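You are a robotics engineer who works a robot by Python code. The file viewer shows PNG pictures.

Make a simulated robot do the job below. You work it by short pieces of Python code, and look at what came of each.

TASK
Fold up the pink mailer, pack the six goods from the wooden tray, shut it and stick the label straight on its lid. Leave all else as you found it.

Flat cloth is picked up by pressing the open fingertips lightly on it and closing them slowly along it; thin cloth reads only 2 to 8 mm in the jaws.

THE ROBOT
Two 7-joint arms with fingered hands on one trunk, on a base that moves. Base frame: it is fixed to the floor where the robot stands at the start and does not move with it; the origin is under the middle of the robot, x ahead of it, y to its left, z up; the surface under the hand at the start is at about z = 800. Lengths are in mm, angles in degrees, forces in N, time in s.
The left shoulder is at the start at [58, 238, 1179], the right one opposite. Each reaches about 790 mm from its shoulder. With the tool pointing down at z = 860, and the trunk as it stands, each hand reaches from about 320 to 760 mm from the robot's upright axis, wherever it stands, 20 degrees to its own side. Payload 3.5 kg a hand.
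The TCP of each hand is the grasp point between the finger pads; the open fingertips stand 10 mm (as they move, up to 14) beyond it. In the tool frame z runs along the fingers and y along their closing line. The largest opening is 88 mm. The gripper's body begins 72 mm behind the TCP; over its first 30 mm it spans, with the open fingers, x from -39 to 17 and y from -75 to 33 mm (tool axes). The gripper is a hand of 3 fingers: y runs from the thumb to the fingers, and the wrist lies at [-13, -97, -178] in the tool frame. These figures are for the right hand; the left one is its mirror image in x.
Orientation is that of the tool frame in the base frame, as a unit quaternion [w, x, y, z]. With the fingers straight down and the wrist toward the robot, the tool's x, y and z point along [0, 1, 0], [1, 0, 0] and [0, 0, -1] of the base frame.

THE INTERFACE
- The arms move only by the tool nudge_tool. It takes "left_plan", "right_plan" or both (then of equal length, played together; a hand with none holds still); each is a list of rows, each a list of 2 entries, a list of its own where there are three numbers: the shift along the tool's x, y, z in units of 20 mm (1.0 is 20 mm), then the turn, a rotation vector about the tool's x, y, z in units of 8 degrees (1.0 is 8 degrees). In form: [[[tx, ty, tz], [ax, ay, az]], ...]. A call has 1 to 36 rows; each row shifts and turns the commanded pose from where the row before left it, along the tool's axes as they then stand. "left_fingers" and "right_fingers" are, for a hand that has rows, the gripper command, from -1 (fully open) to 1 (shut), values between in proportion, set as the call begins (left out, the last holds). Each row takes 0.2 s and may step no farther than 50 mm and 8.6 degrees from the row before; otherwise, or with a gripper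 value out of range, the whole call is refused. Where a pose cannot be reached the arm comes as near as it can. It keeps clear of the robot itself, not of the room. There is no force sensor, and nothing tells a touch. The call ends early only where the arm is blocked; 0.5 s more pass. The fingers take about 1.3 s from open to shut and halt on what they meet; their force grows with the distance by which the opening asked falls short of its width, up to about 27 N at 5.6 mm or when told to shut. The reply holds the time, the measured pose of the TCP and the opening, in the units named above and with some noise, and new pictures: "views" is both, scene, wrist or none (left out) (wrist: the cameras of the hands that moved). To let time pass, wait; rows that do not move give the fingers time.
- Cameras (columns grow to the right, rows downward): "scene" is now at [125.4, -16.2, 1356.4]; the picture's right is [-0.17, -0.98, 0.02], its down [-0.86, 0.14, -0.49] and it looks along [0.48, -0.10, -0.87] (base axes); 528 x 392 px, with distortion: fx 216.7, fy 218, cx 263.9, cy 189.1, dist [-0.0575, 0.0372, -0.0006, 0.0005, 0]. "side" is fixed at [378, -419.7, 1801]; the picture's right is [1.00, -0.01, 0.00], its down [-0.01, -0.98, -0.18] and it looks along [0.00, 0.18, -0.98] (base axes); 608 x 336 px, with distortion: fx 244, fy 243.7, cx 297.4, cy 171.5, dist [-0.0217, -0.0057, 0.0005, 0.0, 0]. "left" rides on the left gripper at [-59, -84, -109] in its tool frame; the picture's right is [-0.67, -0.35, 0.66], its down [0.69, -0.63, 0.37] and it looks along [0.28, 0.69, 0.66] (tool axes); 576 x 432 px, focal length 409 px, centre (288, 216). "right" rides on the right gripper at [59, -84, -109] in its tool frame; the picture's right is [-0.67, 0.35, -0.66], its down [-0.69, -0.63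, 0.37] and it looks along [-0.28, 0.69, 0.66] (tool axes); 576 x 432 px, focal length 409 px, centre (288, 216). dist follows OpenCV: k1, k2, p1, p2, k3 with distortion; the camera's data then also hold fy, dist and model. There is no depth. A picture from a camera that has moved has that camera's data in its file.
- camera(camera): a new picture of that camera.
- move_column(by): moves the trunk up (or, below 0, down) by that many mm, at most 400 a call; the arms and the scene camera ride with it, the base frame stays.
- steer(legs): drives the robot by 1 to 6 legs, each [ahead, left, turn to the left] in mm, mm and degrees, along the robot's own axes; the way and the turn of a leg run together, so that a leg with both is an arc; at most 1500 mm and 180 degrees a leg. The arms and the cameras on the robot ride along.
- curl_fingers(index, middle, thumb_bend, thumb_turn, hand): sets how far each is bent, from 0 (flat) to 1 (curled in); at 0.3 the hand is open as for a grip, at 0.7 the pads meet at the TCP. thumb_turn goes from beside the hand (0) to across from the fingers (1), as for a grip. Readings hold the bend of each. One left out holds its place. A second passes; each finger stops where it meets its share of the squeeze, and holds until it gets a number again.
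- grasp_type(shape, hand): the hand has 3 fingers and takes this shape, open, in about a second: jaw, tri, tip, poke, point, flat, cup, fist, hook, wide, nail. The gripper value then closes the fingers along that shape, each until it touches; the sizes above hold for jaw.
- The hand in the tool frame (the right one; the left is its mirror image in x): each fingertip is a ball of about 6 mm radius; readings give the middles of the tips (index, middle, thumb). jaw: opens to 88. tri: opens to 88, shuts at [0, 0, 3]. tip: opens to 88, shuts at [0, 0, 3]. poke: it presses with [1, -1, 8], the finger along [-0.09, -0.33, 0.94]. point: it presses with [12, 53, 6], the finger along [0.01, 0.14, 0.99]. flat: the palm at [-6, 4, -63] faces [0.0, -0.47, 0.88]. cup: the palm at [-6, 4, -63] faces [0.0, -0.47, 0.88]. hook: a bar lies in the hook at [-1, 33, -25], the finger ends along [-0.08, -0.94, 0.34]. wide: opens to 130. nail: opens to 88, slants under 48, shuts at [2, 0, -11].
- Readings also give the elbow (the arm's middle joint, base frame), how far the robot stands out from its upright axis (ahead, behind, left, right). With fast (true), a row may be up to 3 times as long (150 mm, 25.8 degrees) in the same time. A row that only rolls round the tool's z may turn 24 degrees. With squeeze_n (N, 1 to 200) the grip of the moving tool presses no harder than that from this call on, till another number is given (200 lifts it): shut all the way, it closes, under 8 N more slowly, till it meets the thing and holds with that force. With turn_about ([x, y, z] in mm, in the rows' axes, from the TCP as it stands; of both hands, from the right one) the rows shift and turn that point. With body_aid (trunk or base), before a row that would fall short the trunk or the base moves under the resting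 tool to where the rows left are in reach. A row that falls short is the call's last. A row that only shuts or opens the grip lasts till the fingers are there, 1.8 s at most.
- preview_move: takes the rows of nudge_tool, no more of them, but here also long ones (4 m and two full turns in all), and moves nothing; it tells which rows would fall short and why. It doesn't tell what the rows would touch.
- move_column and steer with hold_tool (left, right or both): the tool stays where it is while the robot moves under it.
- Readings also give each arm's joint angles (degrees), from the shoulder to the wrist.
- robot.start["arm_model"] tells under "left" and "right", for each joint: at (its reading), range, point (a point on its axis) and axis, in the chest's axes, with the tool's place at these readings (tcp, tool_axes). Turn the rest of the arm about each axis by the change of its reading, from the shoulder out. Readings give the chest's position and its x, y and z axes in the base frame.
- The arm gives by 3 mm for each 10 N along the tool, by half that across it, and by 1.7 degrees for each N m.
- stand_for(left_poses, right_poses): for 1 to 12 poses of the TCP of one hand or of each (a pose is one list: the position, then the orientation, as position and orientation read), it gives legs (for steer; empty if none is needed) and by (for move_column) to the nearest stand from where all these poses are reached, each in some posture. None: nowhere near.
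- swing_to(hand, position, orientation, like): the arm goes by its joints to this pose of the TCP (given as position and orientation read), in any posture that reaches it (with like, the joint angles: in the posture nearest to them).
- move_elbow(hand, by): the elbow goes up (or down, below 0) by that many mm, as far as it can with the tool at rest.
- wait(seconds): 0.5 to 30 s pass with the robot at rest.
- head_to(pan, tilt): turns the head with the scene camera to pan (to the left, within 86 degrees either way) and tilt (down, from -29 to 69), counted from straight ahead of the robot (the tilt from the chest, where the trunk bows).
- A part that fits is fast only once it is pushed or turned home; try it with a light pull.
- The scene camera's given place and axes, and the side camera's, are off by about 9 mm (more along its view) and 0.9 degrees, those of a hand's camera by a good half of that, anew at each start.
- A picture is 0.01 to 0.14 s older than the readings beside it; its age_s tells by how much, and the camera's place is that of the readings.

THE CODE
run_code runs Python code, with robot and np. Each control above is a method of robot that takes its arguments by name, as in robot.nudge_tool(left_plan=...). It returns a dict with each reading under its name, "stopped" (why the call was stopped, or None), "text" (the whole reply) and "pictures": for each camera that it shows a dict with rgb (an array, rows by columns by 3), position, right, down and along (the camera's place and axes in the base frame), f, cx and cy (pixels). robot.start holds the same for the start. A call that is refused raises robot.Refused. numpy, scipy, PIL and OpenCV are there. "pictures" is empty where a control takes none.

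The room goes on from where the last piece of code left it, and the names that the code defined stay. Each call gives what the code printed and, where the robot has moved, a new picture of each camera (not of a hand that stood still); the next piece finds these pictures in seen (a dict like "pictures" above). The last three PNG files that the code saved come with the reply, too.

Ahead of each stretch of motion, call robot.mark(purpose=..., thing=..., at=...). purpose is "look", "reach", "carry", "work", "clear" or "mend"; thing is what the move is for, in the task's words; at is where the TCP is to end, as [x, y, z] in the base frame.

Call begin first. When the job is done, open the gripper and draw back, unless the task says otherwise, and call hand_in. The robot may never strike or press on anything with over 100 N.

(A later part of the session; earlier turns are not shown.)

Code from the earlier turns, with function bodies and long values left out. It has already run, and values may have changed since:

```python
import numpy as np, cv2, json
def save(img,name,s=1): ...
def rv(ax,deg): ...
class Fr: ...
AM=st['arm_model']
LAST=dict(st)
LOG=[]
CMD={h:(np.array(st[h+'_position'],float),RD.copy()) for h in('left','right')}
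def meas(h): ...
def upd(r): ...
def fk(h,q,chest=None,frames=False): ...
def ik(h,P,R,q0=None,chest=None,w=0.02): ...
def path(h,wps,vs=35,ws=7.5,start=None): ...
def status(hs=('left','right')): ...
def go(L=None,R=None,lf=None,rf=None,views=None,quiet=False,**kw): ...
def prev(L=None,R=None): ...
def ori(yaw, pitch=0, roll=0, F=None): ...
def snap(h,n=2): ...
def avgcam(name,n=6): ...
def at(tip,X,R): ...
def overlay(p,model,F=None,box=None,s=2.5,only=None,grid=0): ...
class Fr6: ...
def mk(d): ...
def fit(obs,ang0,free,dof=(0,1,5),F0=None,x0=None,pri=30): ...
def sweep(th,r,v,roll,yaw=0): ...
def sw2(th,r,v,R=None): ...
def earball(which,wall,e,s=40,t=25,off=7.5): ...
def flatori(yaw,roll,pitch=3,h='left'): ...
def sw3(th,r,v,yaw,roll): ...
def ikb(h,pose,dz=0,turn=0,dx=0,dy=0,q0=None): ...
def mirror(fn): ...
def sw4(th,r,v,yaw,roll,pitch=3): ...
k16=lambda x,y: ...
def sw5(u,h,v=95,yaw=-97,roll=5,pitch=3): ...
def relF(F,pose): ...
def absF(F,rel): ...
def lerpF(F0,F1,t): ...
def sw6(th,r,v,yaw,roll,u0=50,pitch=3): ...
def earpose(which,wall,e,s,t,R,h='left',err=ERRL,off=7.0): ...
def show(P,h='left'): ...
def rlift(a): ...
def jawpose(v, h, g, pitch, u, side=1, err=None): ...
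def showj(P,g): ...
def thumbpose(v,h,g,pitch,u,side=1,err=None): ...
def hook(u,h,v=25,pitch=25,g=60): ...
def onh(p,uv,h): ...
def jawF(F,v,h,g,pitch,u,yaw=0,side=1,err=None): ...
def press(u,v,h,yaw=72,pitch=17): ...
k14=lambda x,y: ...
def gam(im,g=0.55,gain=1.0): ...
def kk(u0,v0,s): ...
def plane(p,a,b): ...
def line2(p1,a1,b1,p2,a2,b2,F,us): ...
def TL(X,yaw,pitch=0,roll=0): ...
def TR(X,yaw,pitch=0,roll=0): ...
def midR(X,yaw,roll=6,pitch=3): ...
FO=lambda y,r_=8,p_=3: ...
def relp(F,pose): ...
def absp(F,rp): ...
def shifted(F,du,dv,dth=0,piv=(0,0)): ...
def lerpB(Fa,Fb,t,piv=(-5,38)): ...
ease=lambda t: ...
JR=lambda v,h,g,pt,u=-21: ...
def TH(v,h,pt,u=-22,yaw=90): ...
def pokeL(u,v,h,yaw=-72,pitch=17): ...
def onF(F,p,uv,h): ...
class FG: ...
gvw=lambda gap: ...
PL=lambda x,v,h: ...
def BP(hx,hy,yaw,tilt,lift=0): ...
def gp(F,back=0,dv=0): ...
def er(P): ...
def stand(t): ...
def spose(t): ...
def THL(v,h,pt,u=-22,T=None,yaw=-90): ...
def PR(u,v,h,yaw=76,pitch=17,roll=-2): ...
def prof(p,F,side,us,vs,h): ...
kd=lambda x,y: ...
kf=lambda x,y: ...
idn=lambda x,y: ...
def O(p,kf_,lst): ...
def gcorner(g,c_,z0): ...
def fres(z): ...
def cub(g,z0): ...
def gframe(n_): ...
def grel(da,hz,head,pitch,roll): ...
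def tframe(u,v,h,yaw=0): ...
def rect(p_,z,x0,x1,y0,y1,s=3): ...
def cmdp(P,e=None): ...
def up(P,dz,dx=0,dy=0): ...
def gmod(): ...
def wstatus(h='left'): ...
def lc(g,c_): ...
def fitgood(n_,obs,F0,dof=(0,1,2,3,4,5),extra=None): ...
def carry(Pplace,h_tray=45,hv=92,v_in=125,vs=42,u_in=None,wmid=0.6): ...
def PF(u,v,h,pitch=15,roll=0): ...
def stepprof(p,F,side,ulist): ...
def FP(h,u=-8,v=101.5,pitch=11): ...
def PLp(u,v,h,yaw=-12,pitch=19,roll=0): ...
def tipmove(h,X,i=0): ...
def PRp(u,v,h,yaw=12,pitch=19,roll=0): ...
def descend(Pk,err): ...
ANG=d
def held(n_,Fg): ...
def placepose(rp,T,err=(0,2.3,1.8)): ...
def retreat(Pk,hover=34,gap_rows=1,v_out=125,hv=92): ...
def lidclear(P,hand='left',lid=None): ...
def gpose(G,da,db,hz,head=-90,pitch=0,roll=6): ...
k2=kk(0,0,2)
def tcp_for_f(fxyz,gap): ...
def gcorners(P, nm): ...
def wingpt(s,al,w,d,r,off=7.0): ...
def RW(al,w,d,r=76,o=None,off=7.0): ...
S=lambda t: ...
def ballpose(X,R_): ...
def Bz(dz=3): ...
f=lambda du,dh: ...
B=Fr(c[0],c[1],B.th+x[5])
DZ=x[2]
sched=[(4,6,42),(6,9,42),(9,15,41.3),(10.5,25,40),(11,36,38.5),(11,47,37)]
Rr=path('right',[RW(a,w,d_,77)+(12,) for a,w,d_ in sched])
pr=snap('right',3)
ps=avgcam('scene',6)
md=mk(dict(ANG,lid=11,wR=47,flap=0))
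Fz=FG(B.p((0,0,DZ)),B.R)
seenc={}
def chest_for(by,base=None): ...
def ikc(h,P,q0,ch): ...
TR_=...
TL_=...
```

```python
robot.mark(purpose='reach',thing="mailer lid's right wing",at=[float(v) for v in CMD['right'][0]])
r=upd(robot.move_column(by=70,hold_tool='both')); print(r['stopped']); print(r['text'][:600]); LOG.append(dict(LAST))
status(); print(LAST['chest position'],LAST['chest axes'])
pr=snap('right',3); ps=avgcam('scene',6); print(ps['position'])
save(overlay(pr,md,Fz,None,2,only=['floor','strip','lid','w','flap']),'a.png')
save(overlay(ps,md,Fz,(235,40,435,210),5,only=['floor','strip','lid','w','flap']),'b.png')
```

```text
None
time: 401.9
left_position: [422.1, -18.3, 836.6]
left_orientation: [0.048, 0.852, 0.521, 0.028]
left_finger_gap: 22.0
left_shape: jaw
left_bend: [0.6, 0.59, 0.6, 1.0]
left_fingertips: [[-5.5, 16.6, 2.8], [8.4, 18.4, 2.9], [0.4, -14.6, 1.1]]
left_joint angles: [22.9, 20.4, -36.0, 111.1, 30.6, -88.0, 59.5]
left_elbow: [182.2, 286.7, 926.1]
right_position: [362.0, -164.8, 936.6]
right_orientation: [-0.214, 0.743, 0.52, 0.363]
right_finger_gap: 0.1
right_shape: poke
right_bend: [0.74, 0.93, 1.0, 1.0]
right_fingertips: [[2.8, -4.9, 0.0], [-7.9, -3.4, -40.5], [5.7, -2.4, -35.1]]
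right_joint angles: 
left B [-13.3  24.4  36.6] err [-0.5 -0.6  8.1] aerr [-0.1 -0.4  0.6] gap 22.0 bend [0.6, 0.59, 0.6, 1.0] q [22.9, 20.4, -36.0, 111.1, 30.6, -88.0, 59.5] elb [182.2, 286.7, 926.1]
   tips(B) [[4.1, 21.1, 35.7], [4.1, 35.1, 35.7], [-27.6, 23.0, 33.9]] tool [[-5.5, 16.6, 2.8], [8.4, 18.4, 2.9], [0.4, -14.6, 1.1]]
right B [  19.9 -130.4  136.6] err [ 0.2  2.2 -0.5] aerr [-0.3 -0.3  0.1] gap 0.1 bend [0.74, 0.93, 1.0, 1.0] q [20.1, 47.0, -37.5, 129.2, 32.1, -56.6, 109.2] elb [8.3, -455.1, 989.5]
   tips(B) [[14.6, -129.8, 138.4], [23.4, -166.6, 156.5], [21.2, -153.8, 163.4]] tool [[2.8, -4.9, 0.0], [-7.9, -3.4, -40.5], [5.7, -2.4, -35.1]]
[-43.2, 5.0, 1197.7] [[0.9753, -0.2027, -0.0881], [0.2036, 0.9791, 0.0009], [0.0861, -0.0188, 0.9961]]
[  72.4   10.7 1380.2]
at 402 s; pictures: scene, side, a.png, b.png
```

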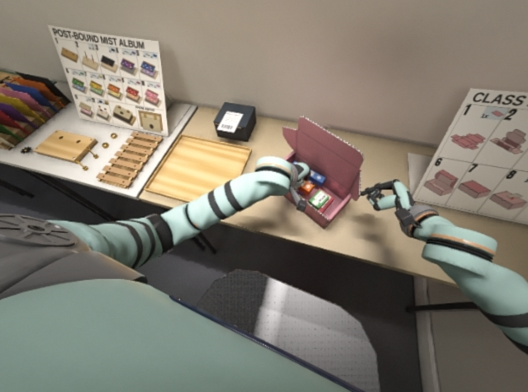

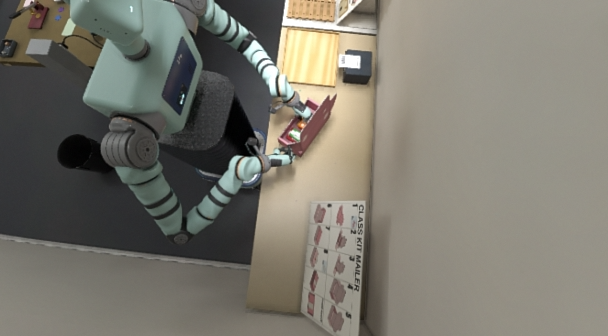

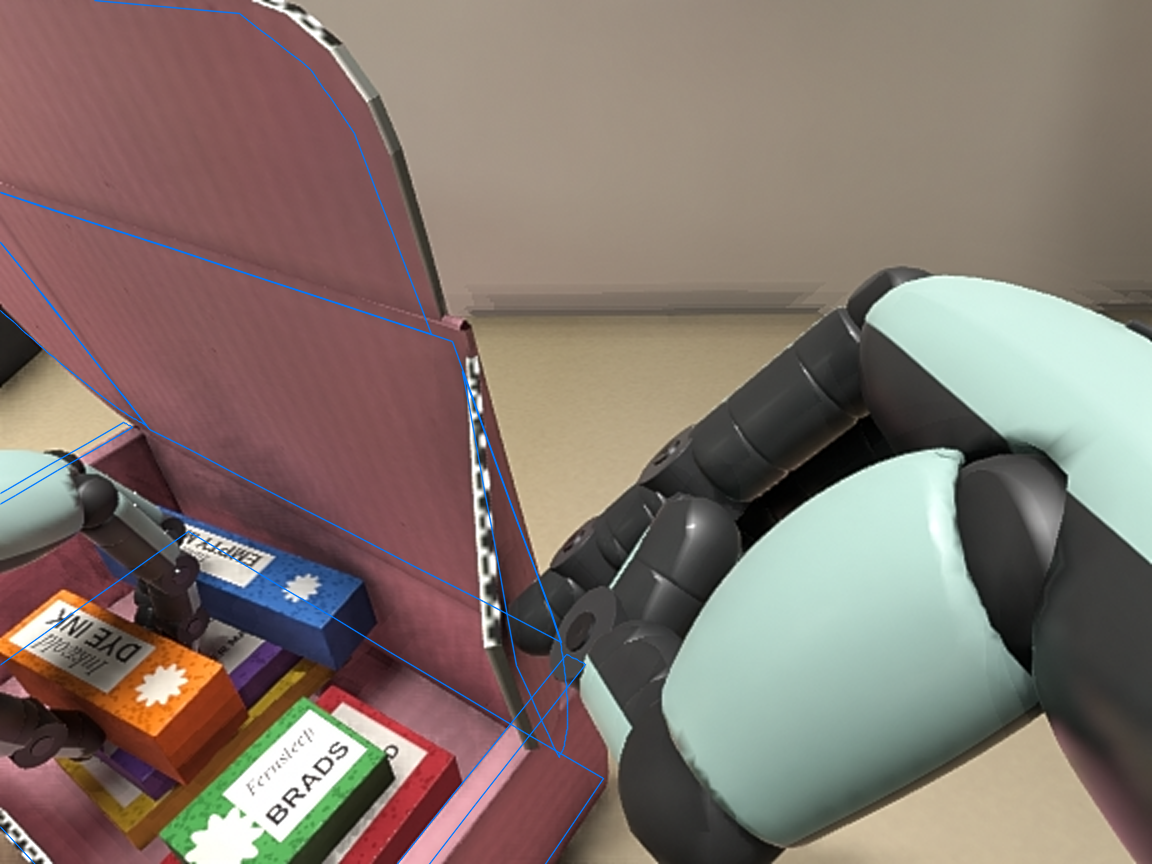

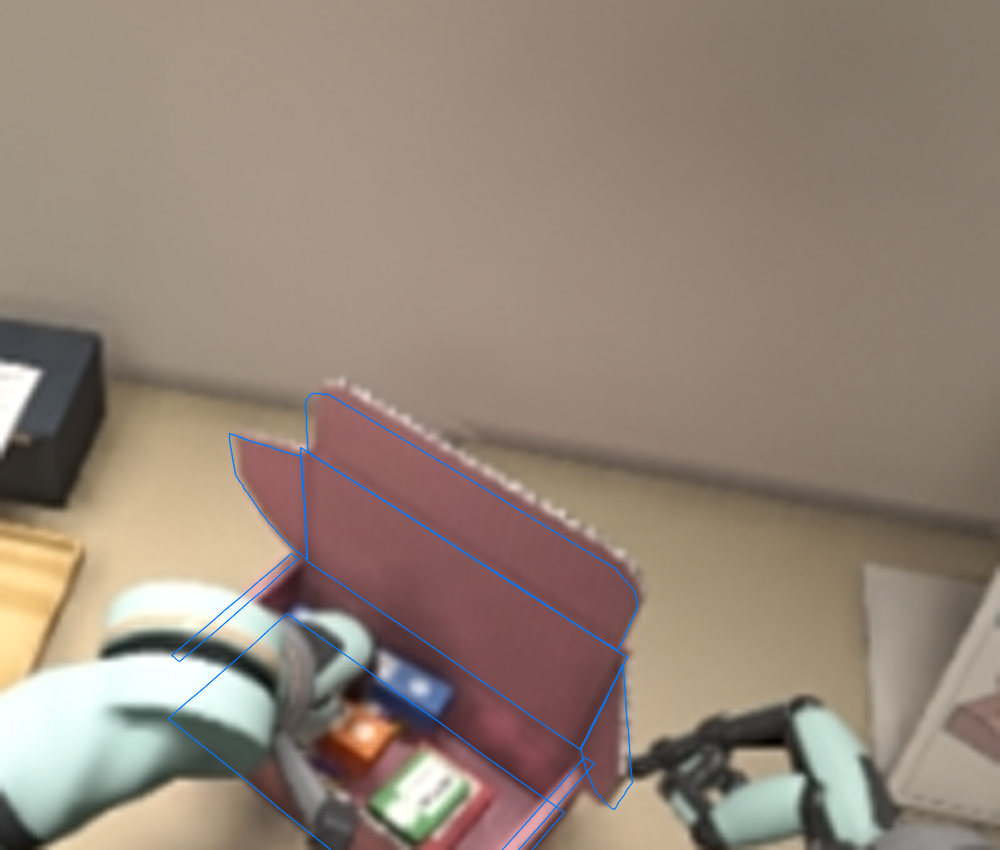

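```python
last=None
for L_ in LOG:
    for h in('right','left'):
        if L_.get(h+'_shape')=='poke':
            t=tuple(L_[h+'_fingertips'][0])
            key=(h,t)
            if key!=last and h=='right': print(L_['time'],h,t,L_[h+'_bend'],L_[h+'_finger_gap'])
            if h=='right': last=key
k6=kk(235,40,5)
obs=[(pr,k2(*uv),n,i) for n,i,uv in [('lid',2,(465,325)),('wR',7,(470,360)),('wR',6,(490,647)),('wR',5,(529,745)),('flap',7,(443,317)),('back',1,(137,428))]]
obs+=[(ps,k6(*uv),n,i) for n,i,uv in [('lid',2,(630,657)),('wR',6,(625,785)),('wL',6,(238,437))]]
x,d=fit(obs,dict(ANG,lid=8,wR=50),['lid','wL','wR','flap'],dof=(0,1,2,5),F0=B)
```

```text
179.1 right (1.9, -1.0, 1.9) [0.71, 0.93, 1.0, 1.0] 0.1
182.5 right (2.3, 2.2, 3.7) [0.7, 0.93, 1.0, 1.0] 0.1
183.8 right (1.7, 3.5, 3.9) [0.67, 0.93, 1.0, 1.0] 0.1
185.3 right (1.8, 2.4, 2.3) [0.7, 0.93, 1.0, 1.0] 0.1
187.8 right (0.6, 4.2, 4.2) [0.67, 0.93, 1.0, 1.0] 0.1
189.3 right (1.3, 3.0, 2.9) [0.68, 0.93, 1.0, 1.0] 0.1
190.4 right (1.8, 1.0, 3.3) [0.71, 0.93, 1.0, 1.0] 0.1
285.3 right (1.7, 1.3, 2.8) [0.71, 0.93, 1.0, 1.0] 0.1
286.5 right (2.2, 0.3, 2.7) [0.71, 0.93, 1.0, 1.0] 0.1
288.3 right (1.8, -0.2, 1.5) [0.71, 0.93, 1.0, 1.0] 0.1
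289.9 right (3.0, 1.2, 3.2) [0.71, 0.93, 1.0, 1.0] 0.1
292.6 right (1.7, -1.4, 1.9) [0.71, 0.93, 1.0, 1.0] 0.1
295.5 right (2.7, -0.3, 2.0) [0.71, 0.93, 1.0, 1.0] 0.1
325.7 right (2.1, 2.2, 3.3) [0.71, 0.93, 1.0, 1.0] 0.1
326.2 right (1.7, 1.7, 3.9) [0.7, 0.93, 1.0, 1.0] 0.1
327.0 right (2.1, 0.1, 1.8) [0.71, 0.93, 1.0, 1.0] 0.1
329.1 right (2.0, -0.8, 2.3) [0.71, 0.93, 1.0, 1.0] 0.1
330.2 right (3.0, -2.1, 2.2) [0.71, 0.93, 1.0, 1.0] 0.1
331.5 right (2.4, -0.4, 1.7) [0.71, 0.93, 1.0, 1.0] 0.1
332.2 right (2.5, -1.1, 2.3) [0.71, 0.93, 1.0, 1.0] 0.1
333.4 right (1.7, 1.0, 3.3) [0.71, 0.93, 1.0, 1.0] 0.1
398.4 right (2.5, 0.2, 1.4) [0.71, 0.93, 1.0, 1.0] 0.1
400.1 right (1.6, -2.4, 1.6) [0.73, 0.93, 1.0, 1.0] 0.1
401.9 right (2.8, -4.9, 0.0) [0.74, 0.93, 1.0, 1.0] 0.1
pose [-1.7  0.6  3.5  0.   0.  -0.6] {'lid': 7.4, 'wL': 7.3, 'wR': 51.7, 'flap': -7.2} res [0.3 0.7 0.4 1.9 0.5 0.8 2.1 2.7 2.8]
at 402 s; pictures: none, as the robot has not moved
```

```python
Fn=Fr6(B,x); c=Fn.p((0,0,0)); B=Fr(c[0],c[1],B.th+x[5]); ANG.update(d); DZ=x[2]; HH=61.5+DZ
def wingco(s,al,w,X):
    o=wingpt(s,al,w,0,0,0); return [round(float((np.array(X)-o)@(wingpt(s,al,w,*e)-o)),1) for e in((1,0,0),(0,1,0),(0,0,1))]
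def ballB(h):
    p,Rm=meas(h); return B.inv(p+Rm@np.array(LAST[h+'_fingertips'][0]))
print(ballB('right').round(1),wingco(-1,7.4,51.7,ballB('right')))
PKC=np.array([2.3,-3.5,1.0]); ERRR=np.array([0.3,2.6,-0.6])
def RW(al,w,d,r=76,o=None,off=7.0): return at(PKC,wingpt(-1,al,w,d,r,off)-ERRR,ori(*o))
sched=[(7.5,60,42,(16,8,50)),(7.5,71,40.5,(14,12,50)),(7.5,82,39,(12,16,50)),(7.5,93,37.5,(10,20,50)),(7.5,104,36.5,(8,24,50))]
Rr=path('right',[RW(a,w,d_,77,o_)+(12,) for a,w,d_,o_ in sched]); print(len(Rr),B.inv(CMD['right'][0]).round(0),[B.inv(P[0]).round(0).tolist() for P in Rr])
P=Rr[-1]; print('knuckle',B.inv(P[0]+P[1]@np.array([5,35,-45])).round(0),'cam',B.inv(P[0]+P[1]@np.array([59,-84,-109])).round(0),'Lcam',B.inv(CMD['left'][0]+CMD['left'][1]@np.array([-59,-84,-109])).round(0))
prev(None,Rr)
```

```text
[  17.8 -130.2  138.4] [42.9, 77.7, 8.4]
5 [  23. -133.  137.] [[17.0, -128.0, 137.0], [14.0, -121.0, 137.0], [12.0, -114.0, 137.0], [12.0, -107.0, 137.0], [12.0, -100.0, 137.0]]
knuckle [  31. -137.  176.] cam [-106. -129.  224.] Lcam [-98. -46. 128.]
every row is in reach
right fingertips at the last pose, as now bent (base frame): [[370.0, -126.0, 937.0], [341.0, -151.0, 952.0], [349.0, -142.0, 960.0]]
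at 402 s; pictures: scene, side
```

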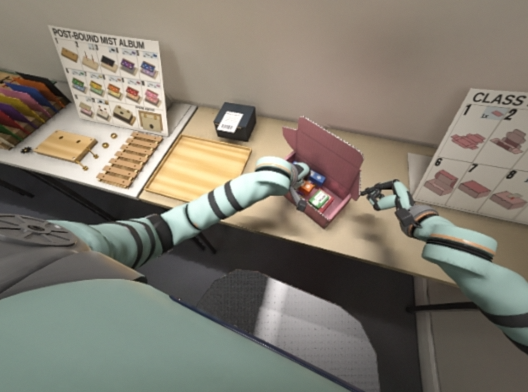

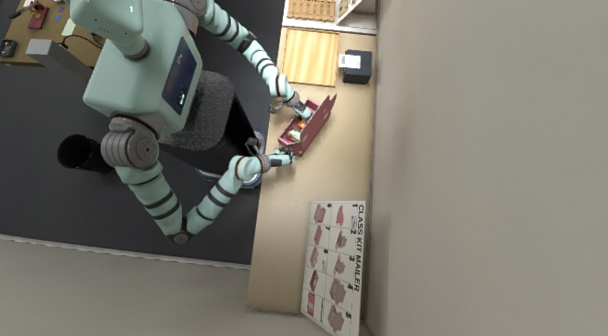

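```python
robot.mark(purpose='work',thing="mailer lid's right wing",at=[float(v) for v in Rr[-1][0]])
go(None,Rr); status(['left'])
pr=snap('right',3); ps=avgcam('scene',6)
md=mk(dict(ANG,lid=7.5,wR=104,flap=-5)); Fz=FG(B.p((0,0,DZ)),B.R)
save(overlay(pr,md,Fz,None,2,only=['floor','strip','lid','w','flap']),'a.png')
save(overlay(ps,md,Fz,(260,100,410,240),6,only=['floor','strip','lid','w','flap']),'b.png')
```

```text
t 403.3
right B [ 11.2 -97.5 135.8] err [-0.9  2.9 -1.1] aerr [-0.4 -0.2  0.4] gap 0.1 bend [0.74, 0.93, 1.0, 1.0] q [9.4, 19.5, -42.6, 127.6, -11.1, -74.7, 121.4] elb [-20.2, -324.2, 908.1]
   tips(B) [[4.3, -94.2, 136.8], [-3.5, -132.2, 152.8], [-2.2, -119.6, 160.2]] tool [[3.5, -6.9, -0.3], [-7.9, -3.4, -40.5], [5.7, -2.4, -35.1]]
left B [-11.9  23.7  36.6] err [-0.7 -0.5  8.1] aerr [-0.1 -0.5  0.6] gap 22.0 bend [0.6, 0.59, 0.6, 1.0] q [23.0, 20.4, -36.1, 111.1, 30.6, -88.0, 59.5] elb [182.2, 286.7, 926.1]
   tips(B) [[5.5, 20.6, 35.7], [5.3, 34.6, 35.8], [-26.2, 22.1, 33.9]] tool [[-5.5, 16.6, 2.8], [8.4, 18.4, 2.9], [0.4, -14.6, 1.1]]
at 403 s; pictures: scene, right, side, a.png, b.png
```

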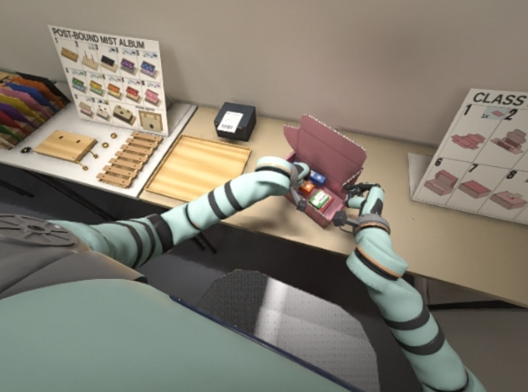

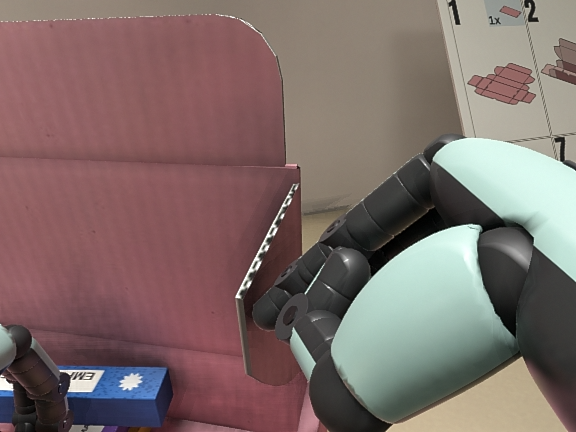

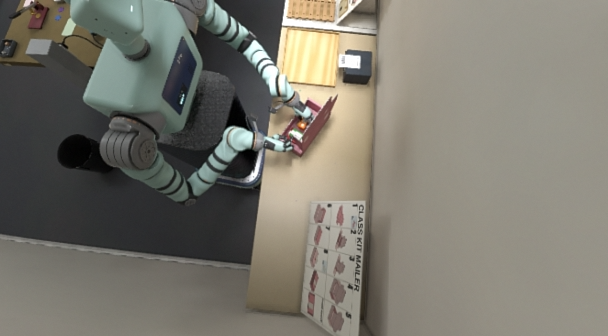

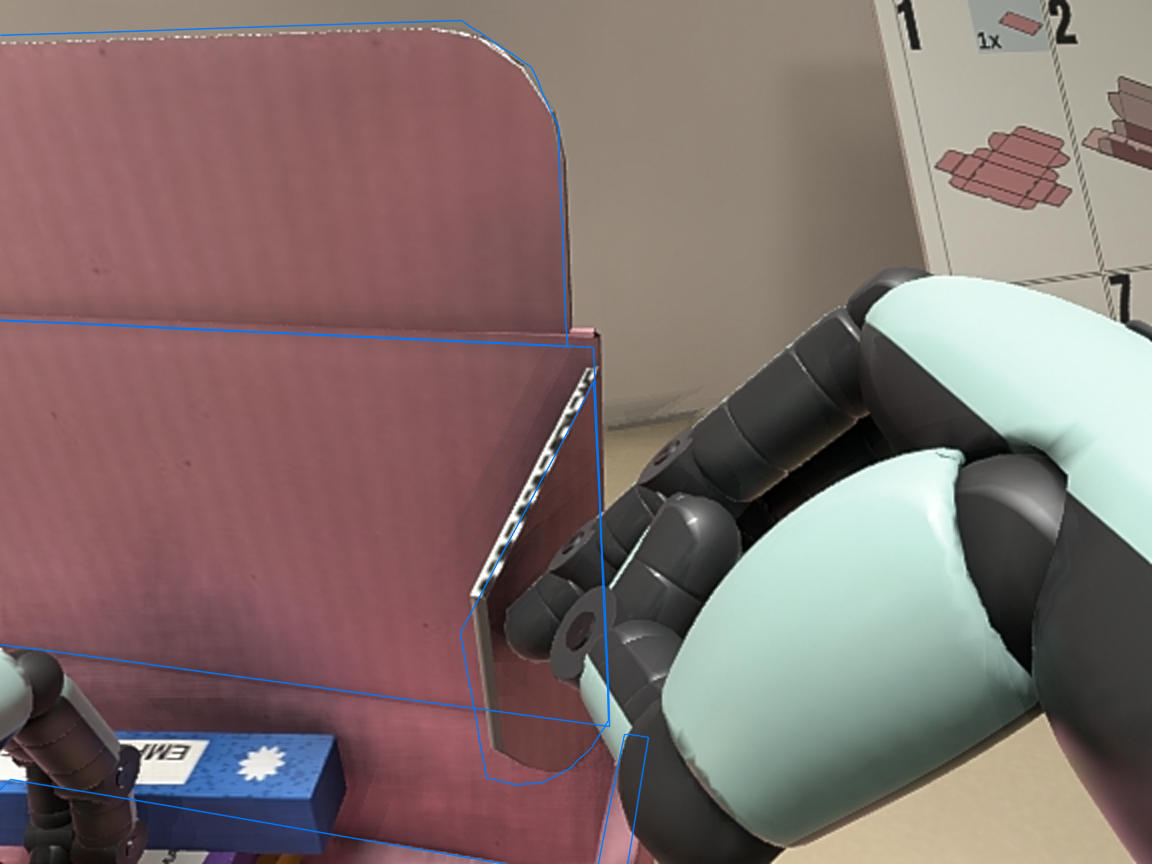

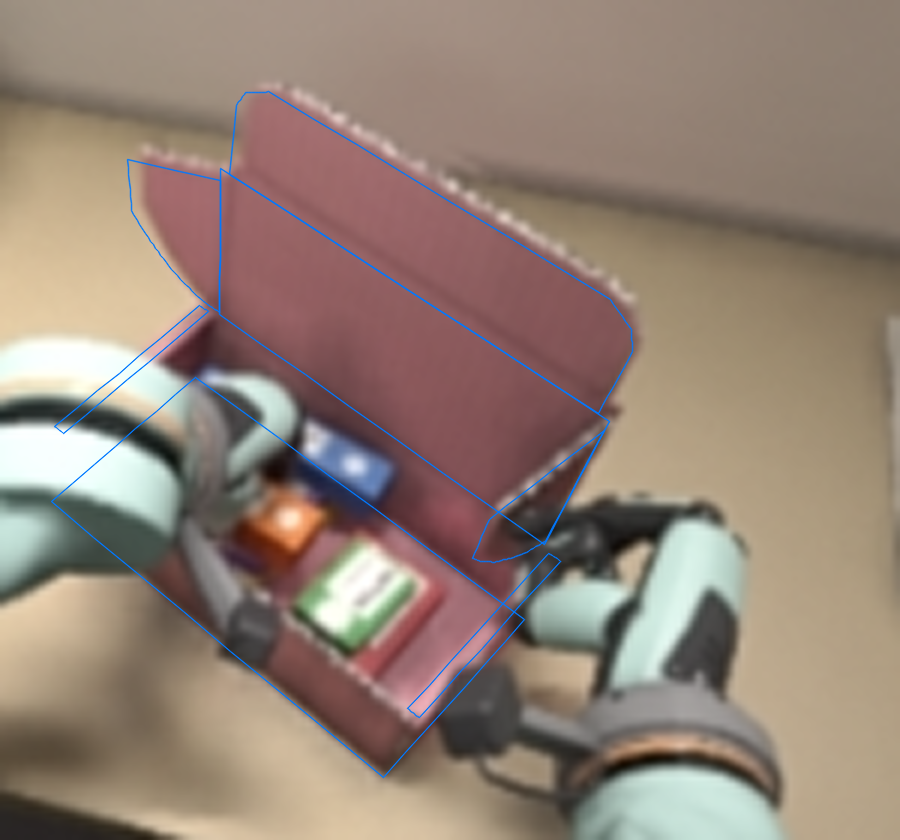

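```python
k7=kk(260,100,6)
obs=[(pr,k2(*uv),n,i) for n,i,uv in [('lid',2,(597,336)),('wR',7,(593,368)),('wR',6,(479,598)),('wR',5,(497,748)),('flap',7,(569,333))]]
obs+=[(ps,k7(*uv),n,i) for n,i,uv in [('lid',2,(618,410)),('wR',6,(499,502)),('wL',6,(141,149)),('floor',2,(385,775))]]
x,d=fit(obs,dict(ANG,lid=3,wR=104),['lid','wL','wR','flap'],dof=(0,1,2,5),F0=B)
Fn=Fr6(B,x); c=Fn.p((0,0,0)); B=Fr(c[0],c[1],B.th+x[5]); ANG.update(d); DZ=x[2]; HH=61.5+DZ
print(ballB('right').round(1),wingco(-1,d['lid'],d['wR'],ballB('right')))
PKC=np.array([3.5,-6.9,-0.3]); ERRR=np.array([-1.0,2.8,-1.0])
a0=d['lid']
sched=[(a0-2,113,43.5,76,(8,27,50)),(a0-5,122,43,75,(7,31,50)),(a0-9,130,42.5,74,(6,35,50)),(a0-13,137,42,73,(6,38,50)),(a0-17,143,42,72,(5,41,50))]
Rr=path('right',[RW(a,w,d_,r_,o_)+(12,) for a,w,d_,r_,o_ in sched]); print(len(Rr),B.inv(CMD['right'][0]).round(0),[B.inv(P[0]).round(0).tolist() for P in Rr])
P=Rr[-1]; print('knuckle',B.inv(P[0]+P[1]@np.array([5,35,-45])).round(0),'cam',B.inv(P[0]+P[1]@np.array([59,-84,-109])).round(0),'wrist',B.inv(P[0]+P[1]@np.array([-13,-97,-178])).round(0))
prev(None,Rr)
```

```text
pose [2.1 0.6 2.  0.  0.  0.5] {'lid': 4.3, 'wL': 2.1, 'wR': 102.6, 'flap': -8.4} res [0.2 0.6 0.5 0.4 0.4 0.8 1.1 0.7 0.5]
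[  1.3 -94.8 136.8] [48.3, 77.3, 8.5]
6 [   9. -101.  137.] [[14.0, -97.0, 137.0], [18.0, -93.0, 138.0], [24.0, -87.0, 139.0], [32.0, -82.0, 141.0], [41.0, -79.0, 142.0], [49.0, -76.0, 142.0]]
knuckle [  49. -116.  182.] cam [-87. -70. 204.] wrist [-135. -154.  177.]
every row is in reach
right fingertips at the last pose, as now bent (base frame): [[417.0, -125.0, 940.0], [382.0, -142.0, 952.0], [390.0, -134.0, 960.0]]
at 403 s; pictures: scene, side
```

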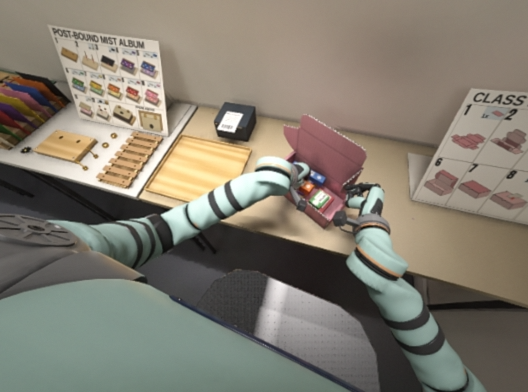

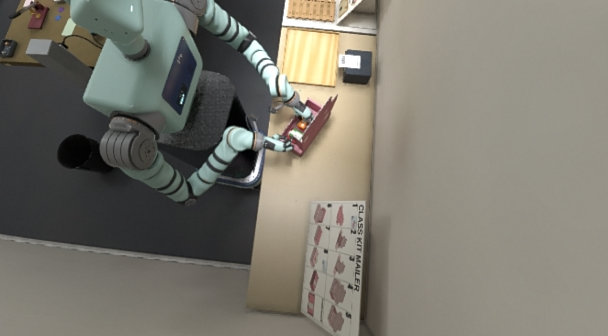

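```python
robot.mark(purpose='work',thing="mailer lid's right wing",at=[float(v) for v in Rr[-1][0]])
go(None,Rr); status(['left'])
pr=snap('right',3); ps=avgcam('scene',6)
md=mk(dict(ANG,lid=a0-17,wR=143)); Fz=FG(B.p((0,0,DZ)),B.R)
save(overlay(pr,md,Fz,None,2,only=['floor','strip','lid','w','flap']),'a.png')
save(overlay(ps,md,Fz,(260,100,410,240),6,only=['floor','strip','lid','w','flap']),'b.png')
```

```text
t 405.7
right B [ 49.7 -72.2 140.5] err [ 1.2  3.3 -1.1] aerr [-0.2 -0.2  0.5] gap 0.1 bend [0.74, 0.93, 1.0, 1.0] q [13.0, 7.6, -44.0, 111.6, -37.5, -77.0, 134.5] elb [7.7, -267.3, 899.9]
   tips(B) [[43.8, -67.2, 140.4], [23.2, -101.7, 152.6], [26.3, -89.9, 160.8]] tool [[3.5, -6.9, -0.3], [-7.9, -3.4, -40.5], [5.7, -2.4, -35.1]]
left B [-14.1  23.4  36.6] err [-0.9 -0.4  8.1] aerr [-0.1 -0.5  0.6] gap 22.0 bend [0.6, 0.59, 0.6, 1.0] q [23.0, 20.4, -36.0, 111.1, 30.6, -88.0, 59.5] elb [182.2, 286.7, 926.1]
   tips(B) [[3.3, 20.1, 35.7], [3.3, 34.1, 35.8], [-28.4, 21.9, 33.9]] tool [[-5.5, 16.6, 2.8], [8.4, 18.4, 2.9], [0.4, -14.6, 1.1]]
at 406 s; pictures: scene, right, side, a.png, b.png
```

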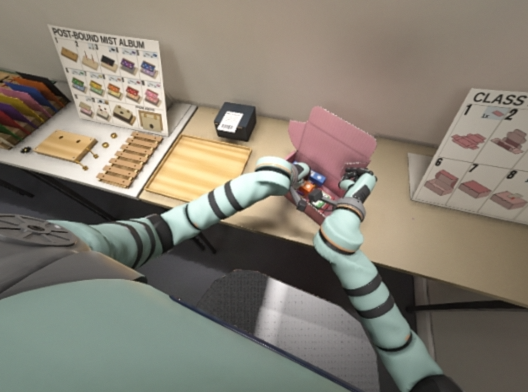

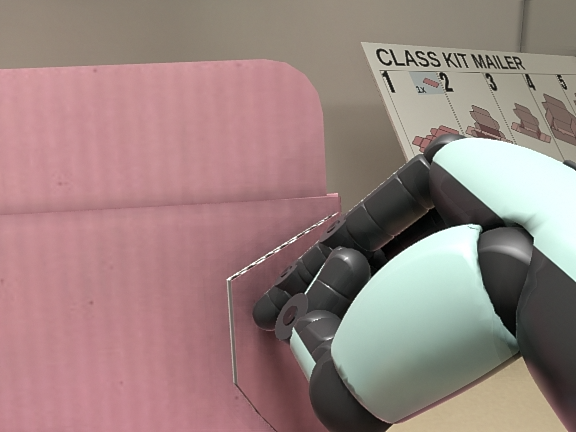

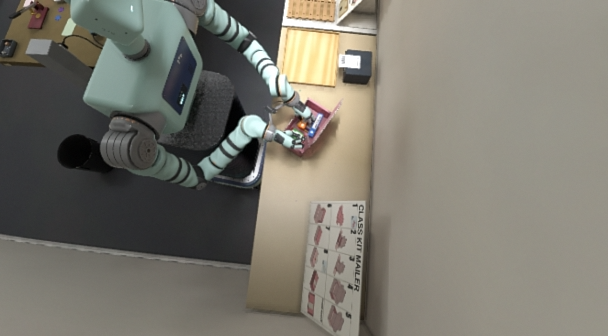

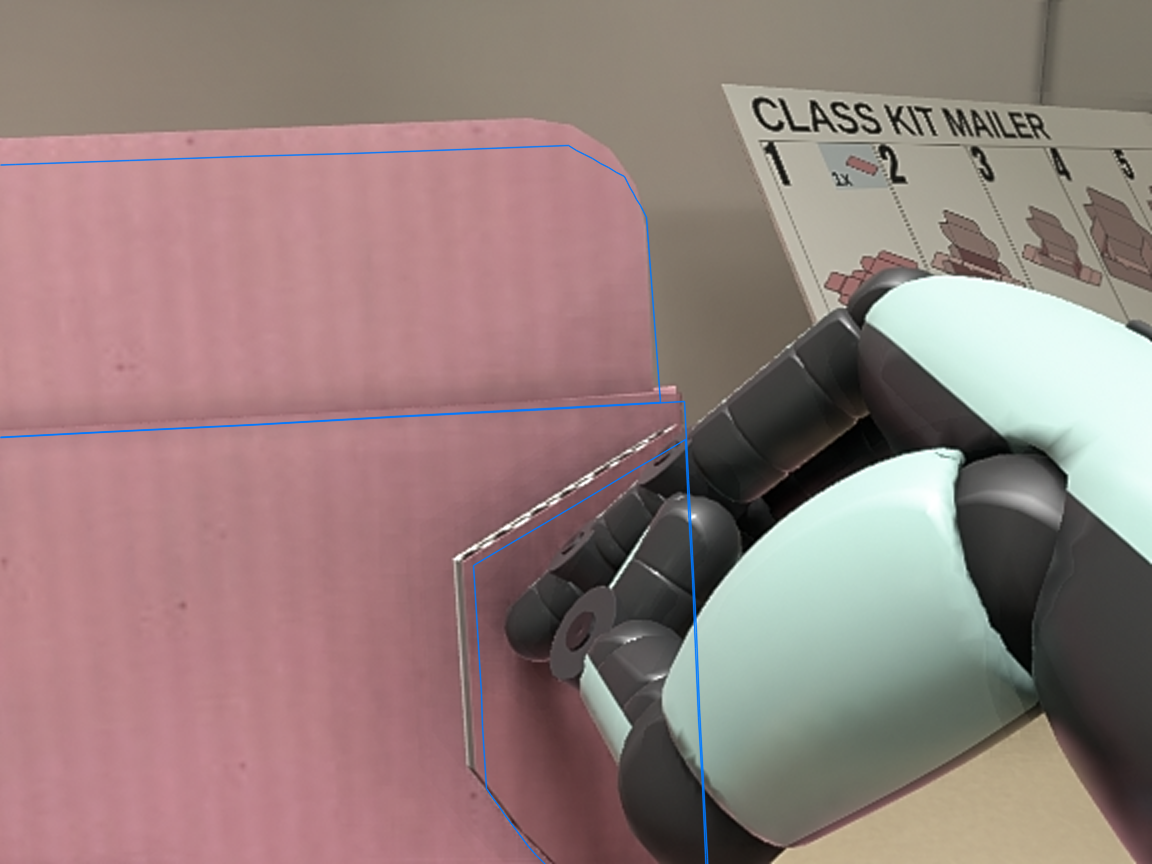

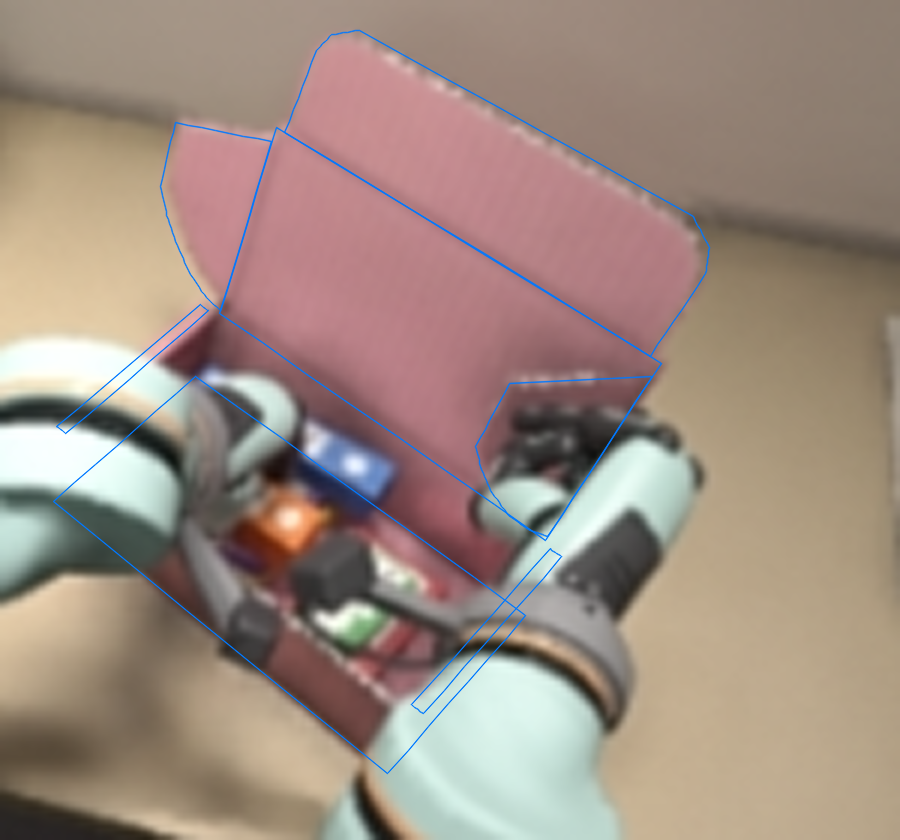

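```python
ERRR=np.array([1.0,3.2,-1.0])
sched=[(-16,151,42,72,(5,42,50)),(-20,156,42,72,(5,43,50)),(-23,161,42,72,(5,43,50))]
Rr=path('right',[RW(a,w,d_,r_,o_)+(12,) for a,w,d_,r_,o_ in sched]); print([B.inv(P[0]).round(0).tolist() for P in Rr])
robot.mark(purpose='work',thing="mailer lid's right wing",at=[float(v) for v in Rr[-1][0]])
go(None,Rr); status(['left'])
pr=snap('right',3); ps=avgcam('scene',6)
md=mk(dict(ANG,lid=-23,wR=161,flap=0)); Fz=FG(B.p((0,0,DZ+1)),B.R)
save(overlay(pr,md,Fz,None,2,only=['floor','strip','lid','w','flap']),'a.png')
save(overlay(ps,md,Fz,(260,100,410,240),6,only=['floor','strip','lid','w','flap']),'b.png')
```

```text
[[55.0, -72.0, 141.0], [63.0, -70.0, 140.0], [70.0, -68.0, 139.0]]
t 406.8
right B [ 70.2 -65.3 138.4] err [-0.   2.7 -0.5] aerr [-0.2 -0.3  0.2] gap 0.1 bend [0.74, 0.93, 1.0, 1.0] q [15.7, 6.2, -42.2, 106.6, -39.4, -75.8, 136.4] elb [25.0, -262.9, 904.2]
   tips(B) [[65.0, -61.1, 138.8], [42.7, -93.1, 150.5], [45.8, -82.3, 158.2]] tool [[3.3, -5.7, -0.8], [-6.9, -3.3, -40.2], [5.7, -2.4, -35.1]]
left B [-14.1  23.4  36.6] err [-0.9 -0.3  8.1] aerr [-0.1 -0.5  0.6] gap 22.0 bend [0.6, 0.59, 0.6, 1.0] q [23.0, 20.4, -36.0, 111.1, 30.6, -88.0, 59.5] elb [182.2, 286.7, 926.1]
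   tips(B) [[3.2, 20.2, 35.7], [3.2, 34.2, 35.8], [-28.5, 22.0, 33.9]] tool [[-5.5, 16.6, 2.8], [8.4, 18.4, 2.9], [0.4, -14.6, 1.1]]
at 407 s; pictures: scene, right, side, a.png, b.png
```

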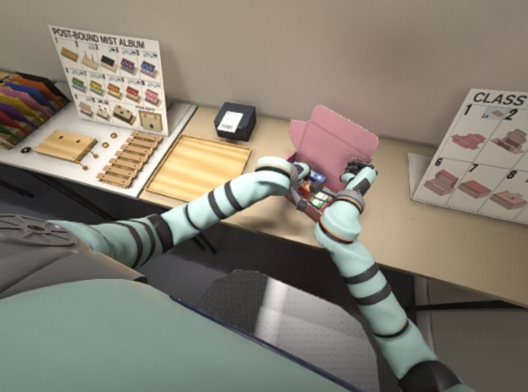

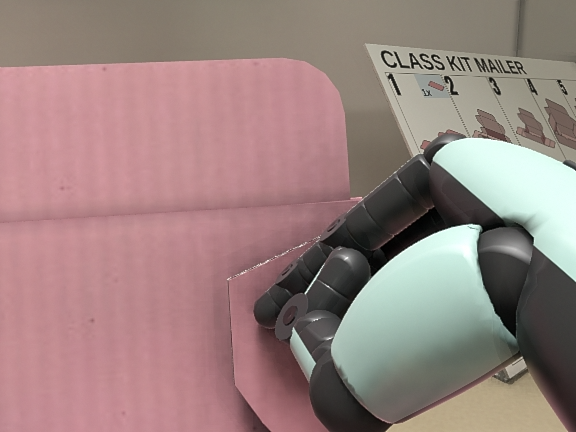

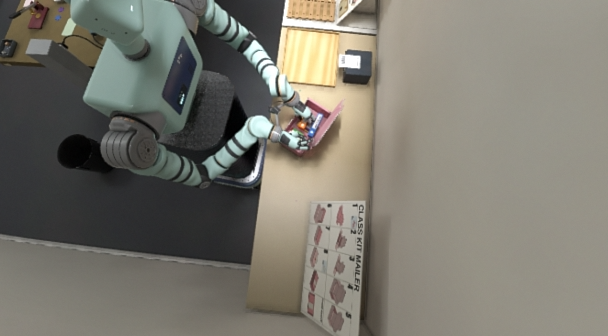

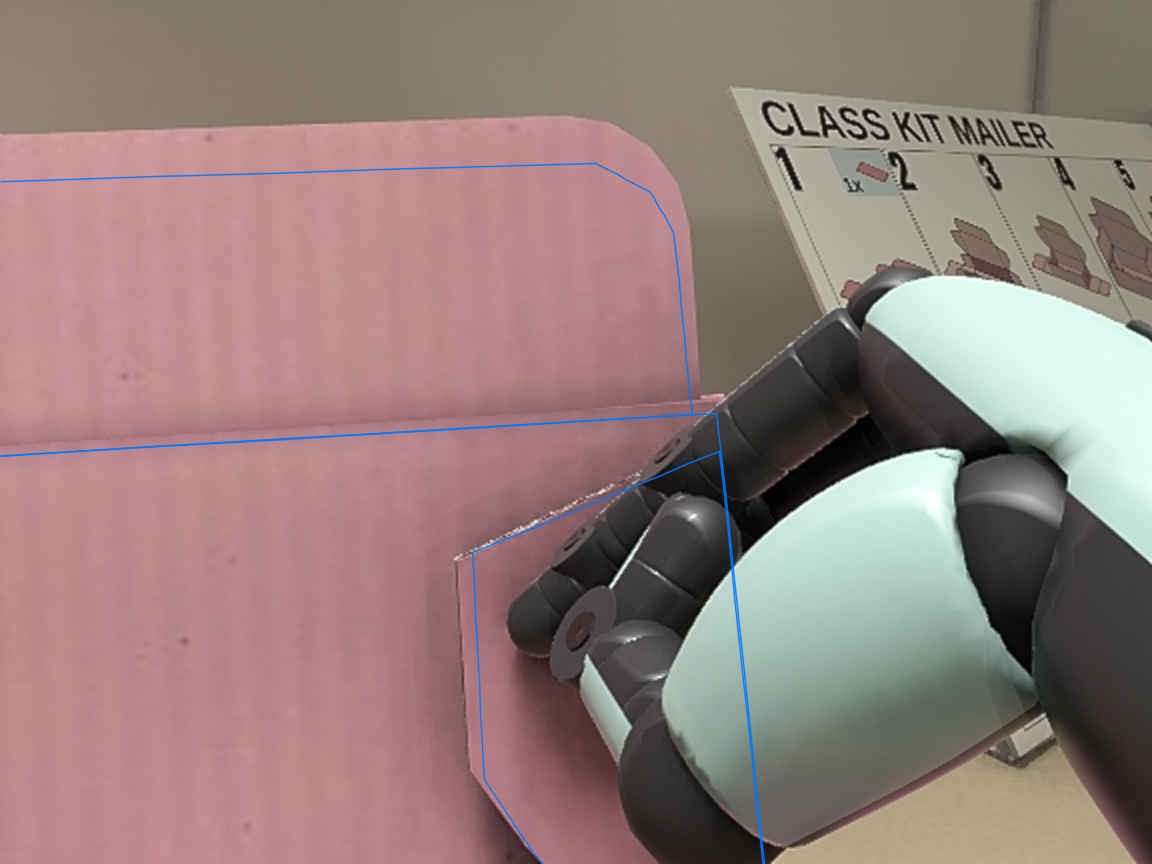

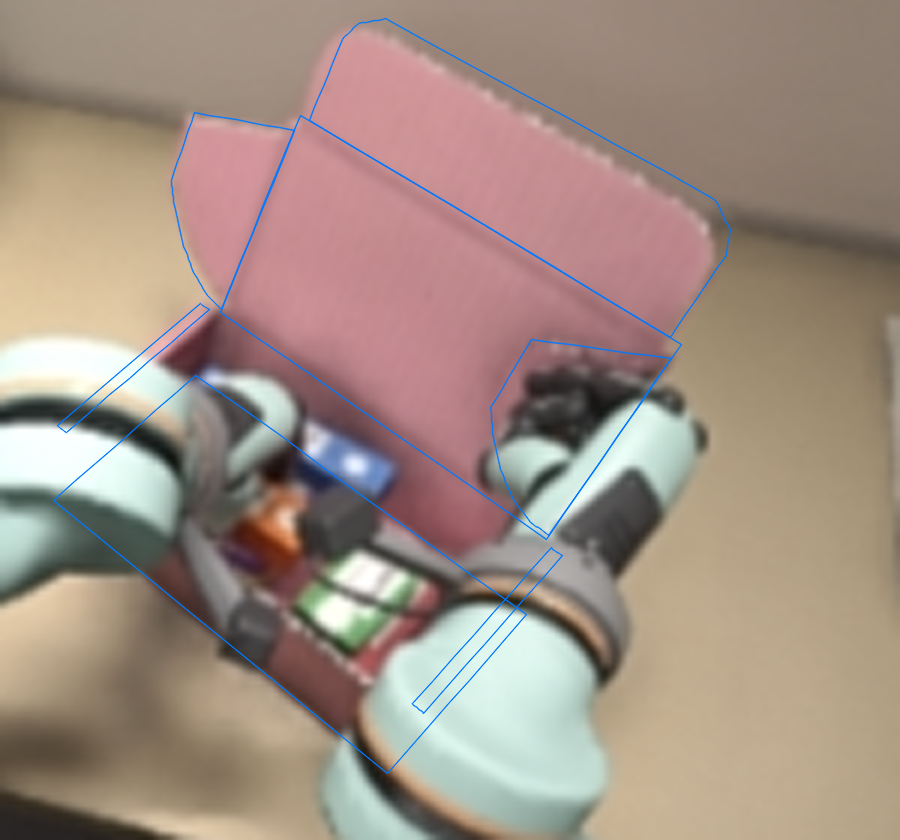

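```python
ERRR=np.array([0,1.5,-0.5])
sched=[(-15,150,42,72,7.5,(5,40,50)),(-11,125,43,73,8,(8,33,48)),(-9,100,45,74,9,(12,26,44)),(-9,82,50,74,12,(17,21,38))]
Rr=path('right',[RW(a,w,d_,r_,o_,off=f_)+(24,) for a,w,d_,r_,f_,o_ in sched]+[at(PKC,np.array([-8,-118,134]),ori(22,17,32))+(24,)],ws=8); print([B.inv(P[0]).round(0).tolist() for P in Rr])
robot.mark(purpose='clear',thing="mailer lid's right wing",at=[float(v) for v in Rr[-1][0]])
go(None,Rr)
pr=snap('right',3); ps=avgcam('scene',6)
md=mk(dict(ANG,lid=-9,wR=92,flap=0)); Fz=FG(B.p((0,0,DZ+1)),B.R)
save(overlay(pr,md,Fz,None,2,only=['floor','strip','lid','w','flap']),'a.png')
save(overlay(ps,md,Fz,(260,100,410,240),6,only=['floor','strip','lid','w','flap']),'b.png')
```

```text
[[54.0, -71.0, 141.0], [46.0, -78.0, 142.0], [37.0, -84.0, 143.0], [33.0, -94.0, 143.0], [29.0, -103.0, 144.0], [29.0, -111.0, 144.0], [28.0, -119.0, 144.0], [14.0, -119.0, 139.0], [-0.0, -119.0, 134.0]]
t 409.2
right B [   0.7 -115.8  132. ] err [ 1.1  3.3 -1.6] aerr [-0.5 -0.2  0.2] gap 0.1 bend [0.71, 0.93, 1.0, 1.0] q [18.2, 31.4, -39.9, 133.0, 21.2, -82.9, 101.5] elb [16.8, -394.2, 938.3]
   tips(B) [[0.2, -113.5, 131.1], [-4.0, -145.0, 160.2], [-6.3, -131.9, 163.0]] tool [[1.5, -0.2, 2.0], [-6.9, -3.9, -40.1], [5.7, -2.4, -35.1]]
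at 409 s; pictures: scene, right, side, a.png, b.png
```

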